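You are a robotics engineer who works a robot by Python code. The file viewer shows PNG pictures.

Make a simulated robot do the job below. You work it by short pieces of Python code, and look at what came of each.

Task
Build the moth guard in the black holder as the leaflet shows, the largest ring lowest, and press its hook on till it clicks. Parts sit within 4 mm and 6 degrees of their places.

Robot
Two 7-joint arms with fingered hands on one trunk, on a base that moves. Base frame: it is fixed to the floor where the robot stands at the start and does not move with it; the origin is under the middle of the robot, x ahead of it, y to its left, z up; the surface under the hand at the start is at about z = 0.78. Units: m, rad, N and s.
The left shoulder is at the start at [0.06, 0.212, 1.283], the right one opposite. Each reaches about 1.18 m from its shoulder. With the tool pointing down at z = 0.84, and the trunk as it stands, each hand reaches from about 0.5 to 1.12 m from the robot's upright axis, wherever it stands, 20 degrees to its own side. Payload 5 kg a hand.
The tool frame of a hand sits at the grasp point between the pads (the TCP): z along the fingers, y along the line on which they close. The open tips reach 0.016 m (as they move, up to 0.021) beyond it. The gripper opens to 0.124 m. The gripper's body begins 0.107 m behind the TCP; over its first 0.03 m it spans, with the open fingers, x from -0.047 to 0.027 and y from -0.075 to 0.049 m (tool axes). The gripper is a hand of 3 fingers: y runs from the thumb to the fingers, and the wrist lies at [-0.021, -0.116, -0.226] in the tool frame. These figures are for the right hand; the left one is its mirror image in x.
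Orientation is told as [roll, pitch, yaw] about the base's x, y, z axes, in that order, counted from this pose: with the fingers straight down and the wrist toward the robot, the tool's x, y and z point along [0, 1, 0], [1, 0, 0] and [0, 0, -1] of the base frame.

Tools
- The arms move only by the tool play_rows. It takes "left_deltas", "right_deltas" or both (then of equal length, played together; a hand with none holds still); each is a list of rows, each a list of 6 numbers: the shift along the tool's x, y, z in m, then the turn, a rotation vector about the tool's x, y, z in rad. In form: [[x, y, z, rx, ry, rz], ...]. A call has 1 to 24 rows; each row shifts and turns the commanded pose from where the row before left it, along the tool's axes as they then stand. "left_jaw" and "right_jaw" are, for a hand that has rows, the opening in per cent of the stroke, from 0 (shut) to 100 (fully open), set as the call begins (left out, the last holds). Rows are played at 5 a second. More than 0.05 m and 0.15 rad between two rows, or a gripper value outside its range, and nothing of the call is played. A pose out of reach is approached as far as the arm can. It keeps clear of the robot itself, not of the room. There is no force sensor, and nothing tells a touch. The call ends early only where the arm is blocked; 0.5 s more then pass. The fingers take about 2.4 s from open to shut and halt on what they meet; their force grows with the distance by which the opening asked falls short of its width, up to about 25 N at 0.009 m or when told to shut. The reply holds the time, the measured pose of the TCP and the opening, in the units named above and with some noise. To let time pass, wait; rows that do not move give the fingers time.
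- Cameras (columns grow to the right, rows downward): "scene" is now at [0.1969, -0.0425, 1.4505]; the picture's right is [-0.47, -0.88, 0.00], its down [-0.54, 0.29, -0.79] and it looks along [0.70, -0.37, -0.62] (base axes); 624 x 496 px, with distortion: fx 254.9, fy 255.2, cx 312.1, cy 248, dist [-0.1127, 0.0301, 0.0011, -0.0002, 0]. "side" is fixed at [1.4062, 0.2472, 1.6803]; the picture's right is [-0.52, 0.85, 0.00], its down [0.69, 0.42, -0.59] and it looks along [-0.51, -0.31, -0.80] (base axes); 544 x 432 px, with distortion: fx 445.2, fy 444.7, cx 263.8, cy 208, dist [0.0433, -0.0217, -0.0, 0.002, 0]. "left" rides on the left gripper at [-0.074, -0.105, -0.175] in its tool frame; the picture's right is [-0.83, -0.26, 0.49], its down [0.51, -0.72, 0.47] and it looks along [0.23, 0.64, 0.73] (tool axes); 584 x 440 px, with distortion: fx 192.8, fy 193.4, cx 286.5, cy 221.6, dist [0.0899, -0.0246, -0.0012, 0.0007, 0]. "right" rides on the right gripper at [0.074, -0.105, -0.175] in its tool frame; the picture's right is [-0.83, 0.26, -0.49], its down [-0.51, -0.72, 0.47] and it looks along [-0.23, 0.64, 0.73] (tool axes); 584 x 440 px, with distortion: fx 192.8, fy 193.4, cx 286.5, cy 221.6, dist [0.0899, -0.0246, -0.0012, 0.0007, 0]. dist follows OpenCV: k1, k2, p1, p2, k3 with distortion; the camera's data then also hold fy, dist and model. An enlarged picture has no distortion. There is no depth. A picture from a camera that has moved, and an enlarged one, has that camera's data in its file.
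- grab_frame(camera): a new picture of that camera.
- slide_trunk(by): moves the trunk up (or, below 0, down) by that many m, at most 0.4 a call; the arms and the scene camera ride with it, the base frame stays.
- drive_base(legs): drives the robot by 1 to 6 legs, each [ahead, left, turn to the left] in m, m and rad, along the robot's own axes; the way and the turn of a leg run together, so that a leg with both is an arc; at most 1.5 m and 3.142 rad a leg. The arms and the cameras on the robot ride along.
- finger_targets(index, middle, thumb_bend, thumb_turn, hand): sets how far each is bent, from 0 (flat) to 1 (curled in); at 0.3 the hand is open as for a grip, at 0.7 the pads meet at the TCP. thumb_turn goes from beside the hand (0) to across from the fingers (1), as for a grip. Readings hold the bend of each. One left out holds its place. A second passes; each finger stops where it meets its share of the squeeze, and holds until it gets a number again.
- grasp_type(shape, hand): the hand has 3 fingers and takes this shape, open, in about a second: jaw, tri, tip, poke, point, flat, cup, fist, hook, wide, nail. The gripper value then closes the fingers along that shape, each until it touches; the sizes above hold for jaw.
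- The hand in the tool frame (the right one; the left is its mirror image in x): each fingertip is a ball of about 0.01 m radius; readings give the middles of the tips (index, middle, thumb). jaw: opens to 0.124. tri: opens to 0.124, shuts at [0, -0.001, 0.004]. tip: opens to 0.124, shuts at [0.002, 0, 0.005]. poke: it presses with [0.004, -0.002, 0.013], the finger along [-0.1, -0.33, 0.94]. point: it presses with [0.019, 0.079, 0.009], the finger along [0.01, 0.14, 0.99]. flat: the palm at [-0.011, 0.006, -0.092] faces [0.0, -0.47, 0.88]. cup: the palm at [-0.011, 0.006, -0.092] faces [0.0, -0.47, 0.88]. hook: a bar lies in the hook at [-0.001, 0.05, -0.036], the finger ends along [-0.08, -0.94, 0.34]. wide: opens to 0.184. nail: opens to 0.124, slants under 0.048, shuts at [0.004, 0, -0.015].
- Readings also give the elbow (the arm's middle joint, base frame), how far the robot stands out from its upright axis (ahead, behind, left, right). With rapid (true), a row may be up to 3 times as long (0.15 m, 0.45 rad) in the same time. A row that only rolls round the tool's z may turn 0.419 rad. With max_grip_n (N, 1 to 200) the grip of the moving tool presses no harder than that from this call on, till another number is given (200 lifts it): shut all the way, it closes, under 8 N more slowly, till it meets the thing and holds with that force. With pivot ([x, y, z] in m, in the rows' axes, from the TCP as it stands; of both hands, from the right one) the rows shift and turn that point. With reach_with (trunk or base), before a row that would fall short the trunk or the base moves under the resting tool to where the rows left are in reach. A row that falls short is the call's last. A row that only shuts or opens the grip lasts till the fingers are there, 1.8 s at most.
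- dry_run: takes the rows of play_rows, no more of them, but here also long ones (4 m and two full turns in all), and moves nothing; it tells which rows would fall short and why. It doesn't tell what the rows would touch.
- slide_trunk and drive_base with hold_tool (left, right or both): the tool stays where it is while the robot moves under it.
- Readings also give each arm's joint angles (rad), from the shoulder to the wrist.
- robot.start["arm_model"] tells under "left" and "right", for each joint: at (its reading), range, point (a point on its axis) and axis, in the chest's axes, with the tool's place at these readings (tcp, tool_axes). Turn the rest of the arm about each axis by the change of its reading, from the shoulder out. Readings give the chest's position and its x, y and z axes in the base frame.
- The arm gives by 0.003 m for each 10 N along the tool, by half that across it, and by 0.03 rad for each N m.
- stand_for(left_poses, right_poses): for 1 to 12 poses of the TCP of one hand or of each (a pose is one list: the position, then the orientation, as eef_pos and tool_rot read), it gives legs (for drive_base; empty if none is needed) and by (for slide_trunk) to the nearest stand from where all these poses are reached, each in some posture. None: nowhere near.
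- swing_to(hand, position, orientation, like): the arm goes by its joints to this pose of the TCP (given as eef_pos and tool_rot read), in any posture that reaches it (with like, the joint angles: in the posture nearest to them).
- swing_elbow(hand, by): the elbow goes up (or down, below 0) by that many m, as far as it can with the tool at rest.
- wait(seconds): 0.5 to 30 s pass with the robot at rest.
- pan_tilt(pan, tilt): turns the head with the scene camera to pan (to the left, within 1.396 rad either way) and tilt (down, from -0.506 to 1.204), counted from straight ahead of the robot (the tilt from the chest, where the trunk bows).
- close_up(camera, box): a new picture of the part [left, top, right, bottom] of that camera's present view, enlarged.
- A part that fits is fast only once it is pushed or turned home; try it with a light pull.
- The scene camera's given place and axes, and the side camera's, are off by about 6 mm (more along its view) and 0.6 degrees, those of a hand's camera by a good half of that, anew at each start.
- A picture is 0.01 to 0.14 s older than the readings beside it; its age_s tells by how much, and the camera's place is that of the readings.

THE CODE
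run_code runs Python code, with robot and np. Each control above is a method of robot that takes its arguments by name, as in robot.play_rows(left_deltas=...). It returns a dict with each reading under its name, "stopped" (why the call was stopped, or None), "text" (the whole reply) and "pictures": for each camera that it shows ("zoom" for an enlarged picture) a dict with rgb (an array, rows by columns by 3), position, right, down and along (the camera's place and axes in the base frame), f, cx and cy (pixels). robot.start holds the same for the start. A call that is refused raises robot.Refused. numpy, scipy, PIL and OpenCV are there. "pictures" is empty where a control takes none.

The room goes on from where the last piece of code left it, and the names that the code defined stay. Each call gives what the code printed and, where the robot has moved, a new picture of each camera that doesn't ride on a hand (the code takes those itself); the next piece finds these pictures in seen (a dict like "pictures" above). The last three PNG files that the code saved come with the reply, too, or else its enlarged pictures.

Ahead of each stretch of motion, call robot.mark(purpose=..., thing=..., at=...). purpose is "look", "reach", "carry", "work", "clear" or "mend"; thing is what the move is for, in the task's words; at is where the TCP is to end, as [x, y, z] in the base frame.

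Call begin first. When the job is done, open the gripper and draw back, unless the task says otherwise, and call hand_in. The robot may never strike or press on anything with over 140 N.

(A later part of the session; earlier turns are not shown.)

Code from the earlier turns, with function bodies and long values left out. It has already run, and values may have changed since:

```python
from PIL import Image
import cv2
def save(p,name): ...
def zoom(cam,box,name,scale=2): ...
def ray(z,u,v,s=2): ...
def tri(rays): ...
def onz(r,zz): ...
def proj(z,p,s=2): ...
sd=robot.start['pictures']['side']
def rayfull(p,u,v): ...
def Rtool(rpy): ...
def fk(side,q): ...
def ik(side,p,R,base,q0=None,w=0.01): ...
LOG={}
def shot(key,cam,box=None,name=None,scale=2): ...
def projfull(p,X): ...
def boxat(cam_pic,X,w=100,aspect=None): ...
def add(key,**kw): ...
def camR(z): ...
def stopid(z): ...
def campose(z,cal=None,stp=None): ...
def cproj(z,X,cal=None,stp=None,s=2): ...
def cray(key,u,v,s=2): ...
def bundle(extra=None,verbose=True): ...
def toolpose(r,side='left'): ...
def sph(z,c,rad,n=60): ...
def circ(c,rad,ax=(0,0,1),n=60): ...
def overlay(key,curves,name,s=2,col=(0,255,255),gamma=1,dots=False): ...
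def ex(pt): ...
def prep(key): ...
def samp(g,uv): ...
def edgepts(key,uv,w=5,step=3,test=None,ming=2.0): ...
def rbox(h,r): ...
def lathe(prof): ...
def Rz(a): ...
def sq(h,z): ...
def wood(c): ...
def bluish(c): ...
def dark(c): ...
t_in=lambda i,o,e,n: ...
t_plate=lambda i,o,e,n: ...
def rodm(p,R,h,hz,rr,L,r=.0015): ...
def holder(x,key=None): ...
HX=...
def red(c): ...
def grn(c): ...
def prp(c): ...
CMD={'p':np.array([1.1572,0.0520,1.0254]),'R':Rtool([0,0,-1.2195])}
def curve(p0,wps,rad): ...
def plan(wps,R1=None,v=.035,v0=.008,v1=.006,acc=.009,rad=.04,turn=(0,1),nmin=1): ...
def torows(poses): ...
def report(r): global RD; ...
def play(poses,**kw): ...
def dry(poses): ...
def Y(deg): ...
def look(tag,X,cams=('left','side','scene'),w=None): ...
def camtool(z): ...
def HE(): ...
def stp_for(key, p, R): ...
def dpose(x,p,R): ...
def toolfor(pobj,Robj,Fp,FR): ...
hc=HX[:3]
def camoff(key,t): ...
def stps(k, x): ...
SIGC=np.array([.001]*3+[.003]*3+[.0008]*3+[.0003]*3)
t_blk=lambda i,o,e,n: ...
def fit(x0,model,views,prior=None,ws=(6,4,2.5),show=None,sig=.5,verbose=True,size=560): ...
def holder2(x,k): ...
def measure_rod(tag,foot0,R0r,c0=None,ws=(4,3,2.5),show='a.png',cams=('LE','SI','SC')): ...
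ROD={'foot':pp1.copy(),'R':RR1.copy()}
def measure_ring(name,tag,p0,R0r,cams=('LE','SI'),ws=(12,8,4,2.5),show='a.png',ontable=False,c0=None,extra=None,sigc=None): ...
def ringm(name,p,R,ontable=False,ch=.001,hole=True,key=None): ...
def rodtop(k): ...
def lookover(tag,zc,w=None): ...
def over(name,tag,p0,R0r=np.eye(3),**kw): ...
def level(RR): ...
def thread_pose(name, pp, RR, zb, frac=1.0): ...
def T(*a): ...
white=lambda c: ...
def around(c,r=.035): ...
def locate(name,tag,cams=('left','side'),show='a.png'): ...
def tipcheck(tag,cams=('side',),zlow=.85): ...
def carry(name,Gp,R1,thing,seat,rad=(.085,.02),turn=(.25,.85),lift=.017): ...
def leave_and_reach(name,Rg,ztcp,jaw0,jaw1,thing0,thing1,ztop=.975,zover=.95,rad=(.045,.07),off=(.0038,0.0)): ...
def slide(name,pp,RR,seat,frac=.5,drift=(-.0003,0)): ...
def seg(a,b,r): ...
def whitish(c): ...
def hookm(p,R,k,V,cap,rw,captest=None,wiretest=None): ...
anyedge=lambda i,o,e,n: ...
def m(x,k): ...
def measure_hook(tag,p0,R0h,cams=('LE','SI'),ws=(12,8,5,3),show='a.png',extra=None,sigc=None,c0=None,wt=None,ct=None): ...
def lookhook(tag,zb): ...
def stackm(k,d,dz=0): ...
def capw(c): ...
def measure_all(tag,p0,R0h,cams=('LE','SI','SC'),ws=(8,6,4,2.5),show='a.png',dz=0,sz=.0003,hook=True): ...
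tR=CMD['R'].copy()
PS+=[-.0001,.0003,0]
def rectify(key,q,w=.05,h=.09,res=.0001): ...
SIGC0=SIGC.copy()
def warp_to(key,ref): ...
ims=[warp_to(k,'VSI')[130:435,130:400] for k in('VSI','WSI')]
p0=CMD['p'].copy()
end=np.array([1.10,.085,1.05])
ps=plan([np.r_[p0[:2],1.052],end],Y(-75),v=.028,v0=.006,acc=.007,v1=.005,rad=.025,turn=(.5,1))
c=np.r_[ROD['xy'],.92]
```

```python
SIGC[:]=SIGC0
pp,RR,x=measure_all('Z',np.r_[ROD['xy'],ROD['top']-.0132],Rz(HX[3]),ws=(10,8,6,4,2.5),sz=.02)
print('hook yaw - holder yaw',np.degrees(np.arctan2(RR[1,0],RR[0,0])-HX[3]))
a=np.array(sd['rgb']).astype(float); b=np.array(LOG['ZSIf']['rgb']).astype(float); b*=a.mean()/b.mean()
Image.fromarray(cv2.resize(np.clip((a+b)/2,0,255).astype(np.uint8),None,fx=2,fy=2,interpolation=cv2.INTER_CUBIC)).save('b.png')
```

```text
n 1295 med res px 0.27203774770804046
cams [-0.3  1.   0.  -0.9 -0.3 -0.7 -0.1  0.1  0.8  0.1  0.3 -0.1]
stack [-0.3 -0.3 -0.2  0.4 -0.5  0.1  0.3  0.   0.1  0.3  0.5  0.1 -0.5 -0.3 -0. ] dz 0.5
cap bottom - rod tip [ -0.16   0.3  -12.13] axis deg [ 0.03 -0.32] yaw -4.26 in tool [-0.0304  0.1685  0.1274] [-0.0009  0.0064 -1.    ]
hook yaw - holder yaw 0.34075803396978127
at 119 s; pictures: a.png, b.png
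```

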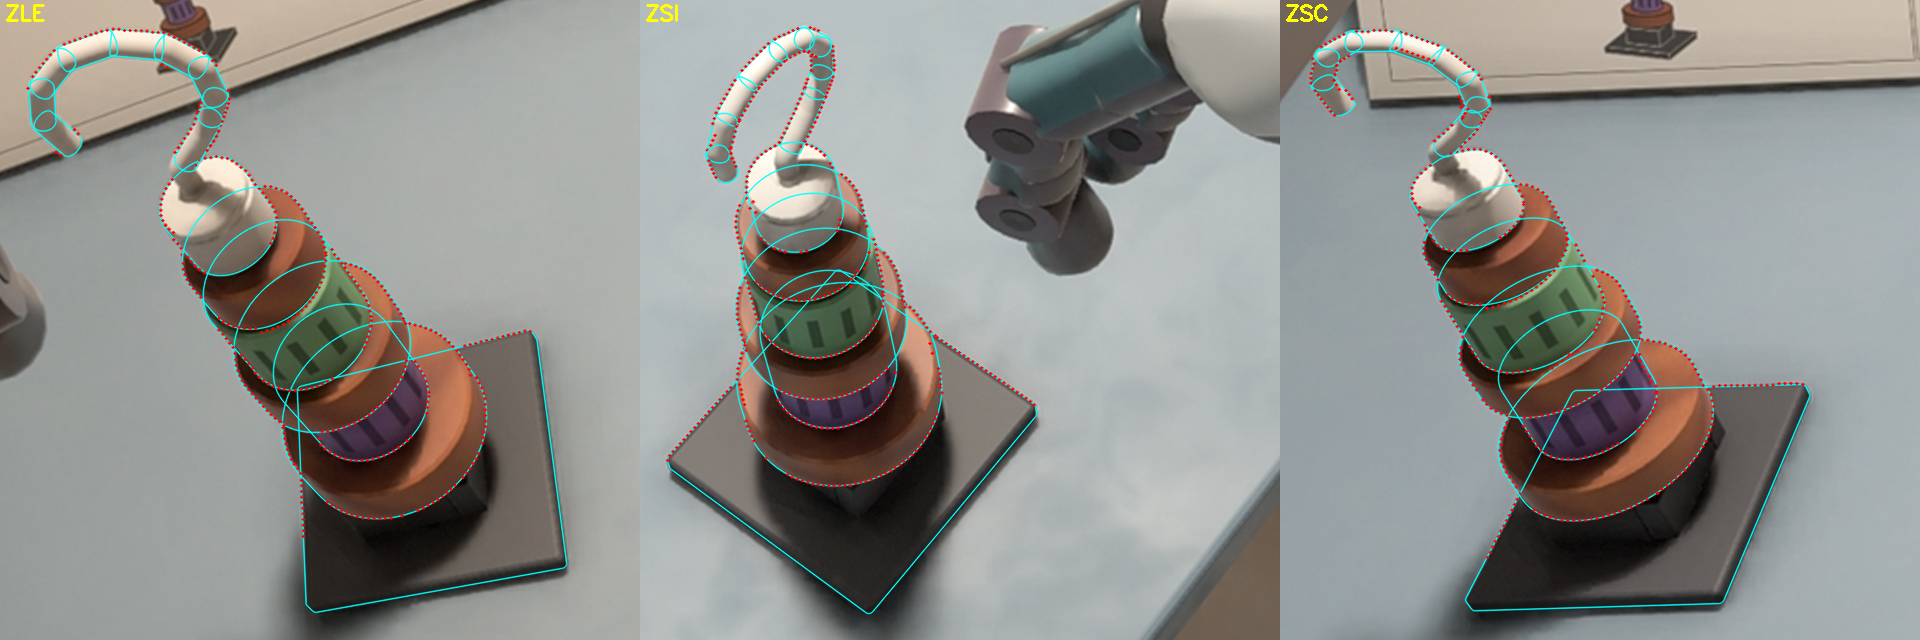

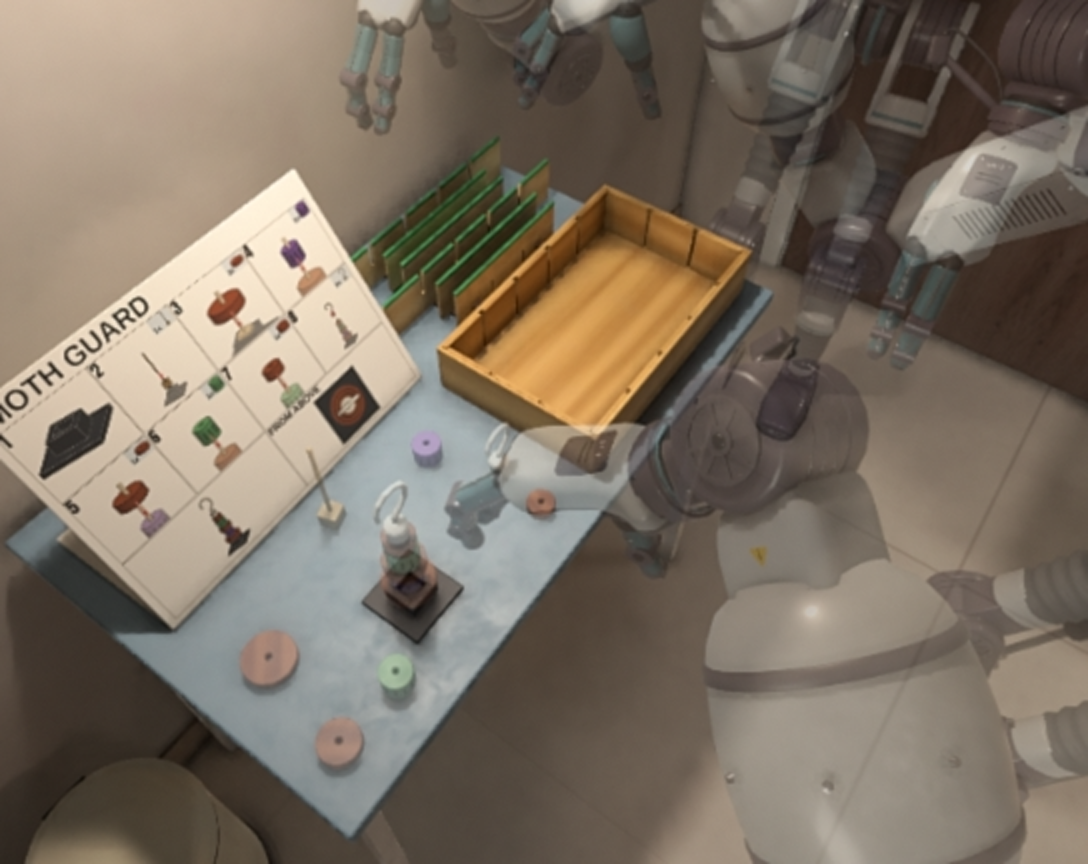

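Request:
hand_in()

```text
Handed in.
```

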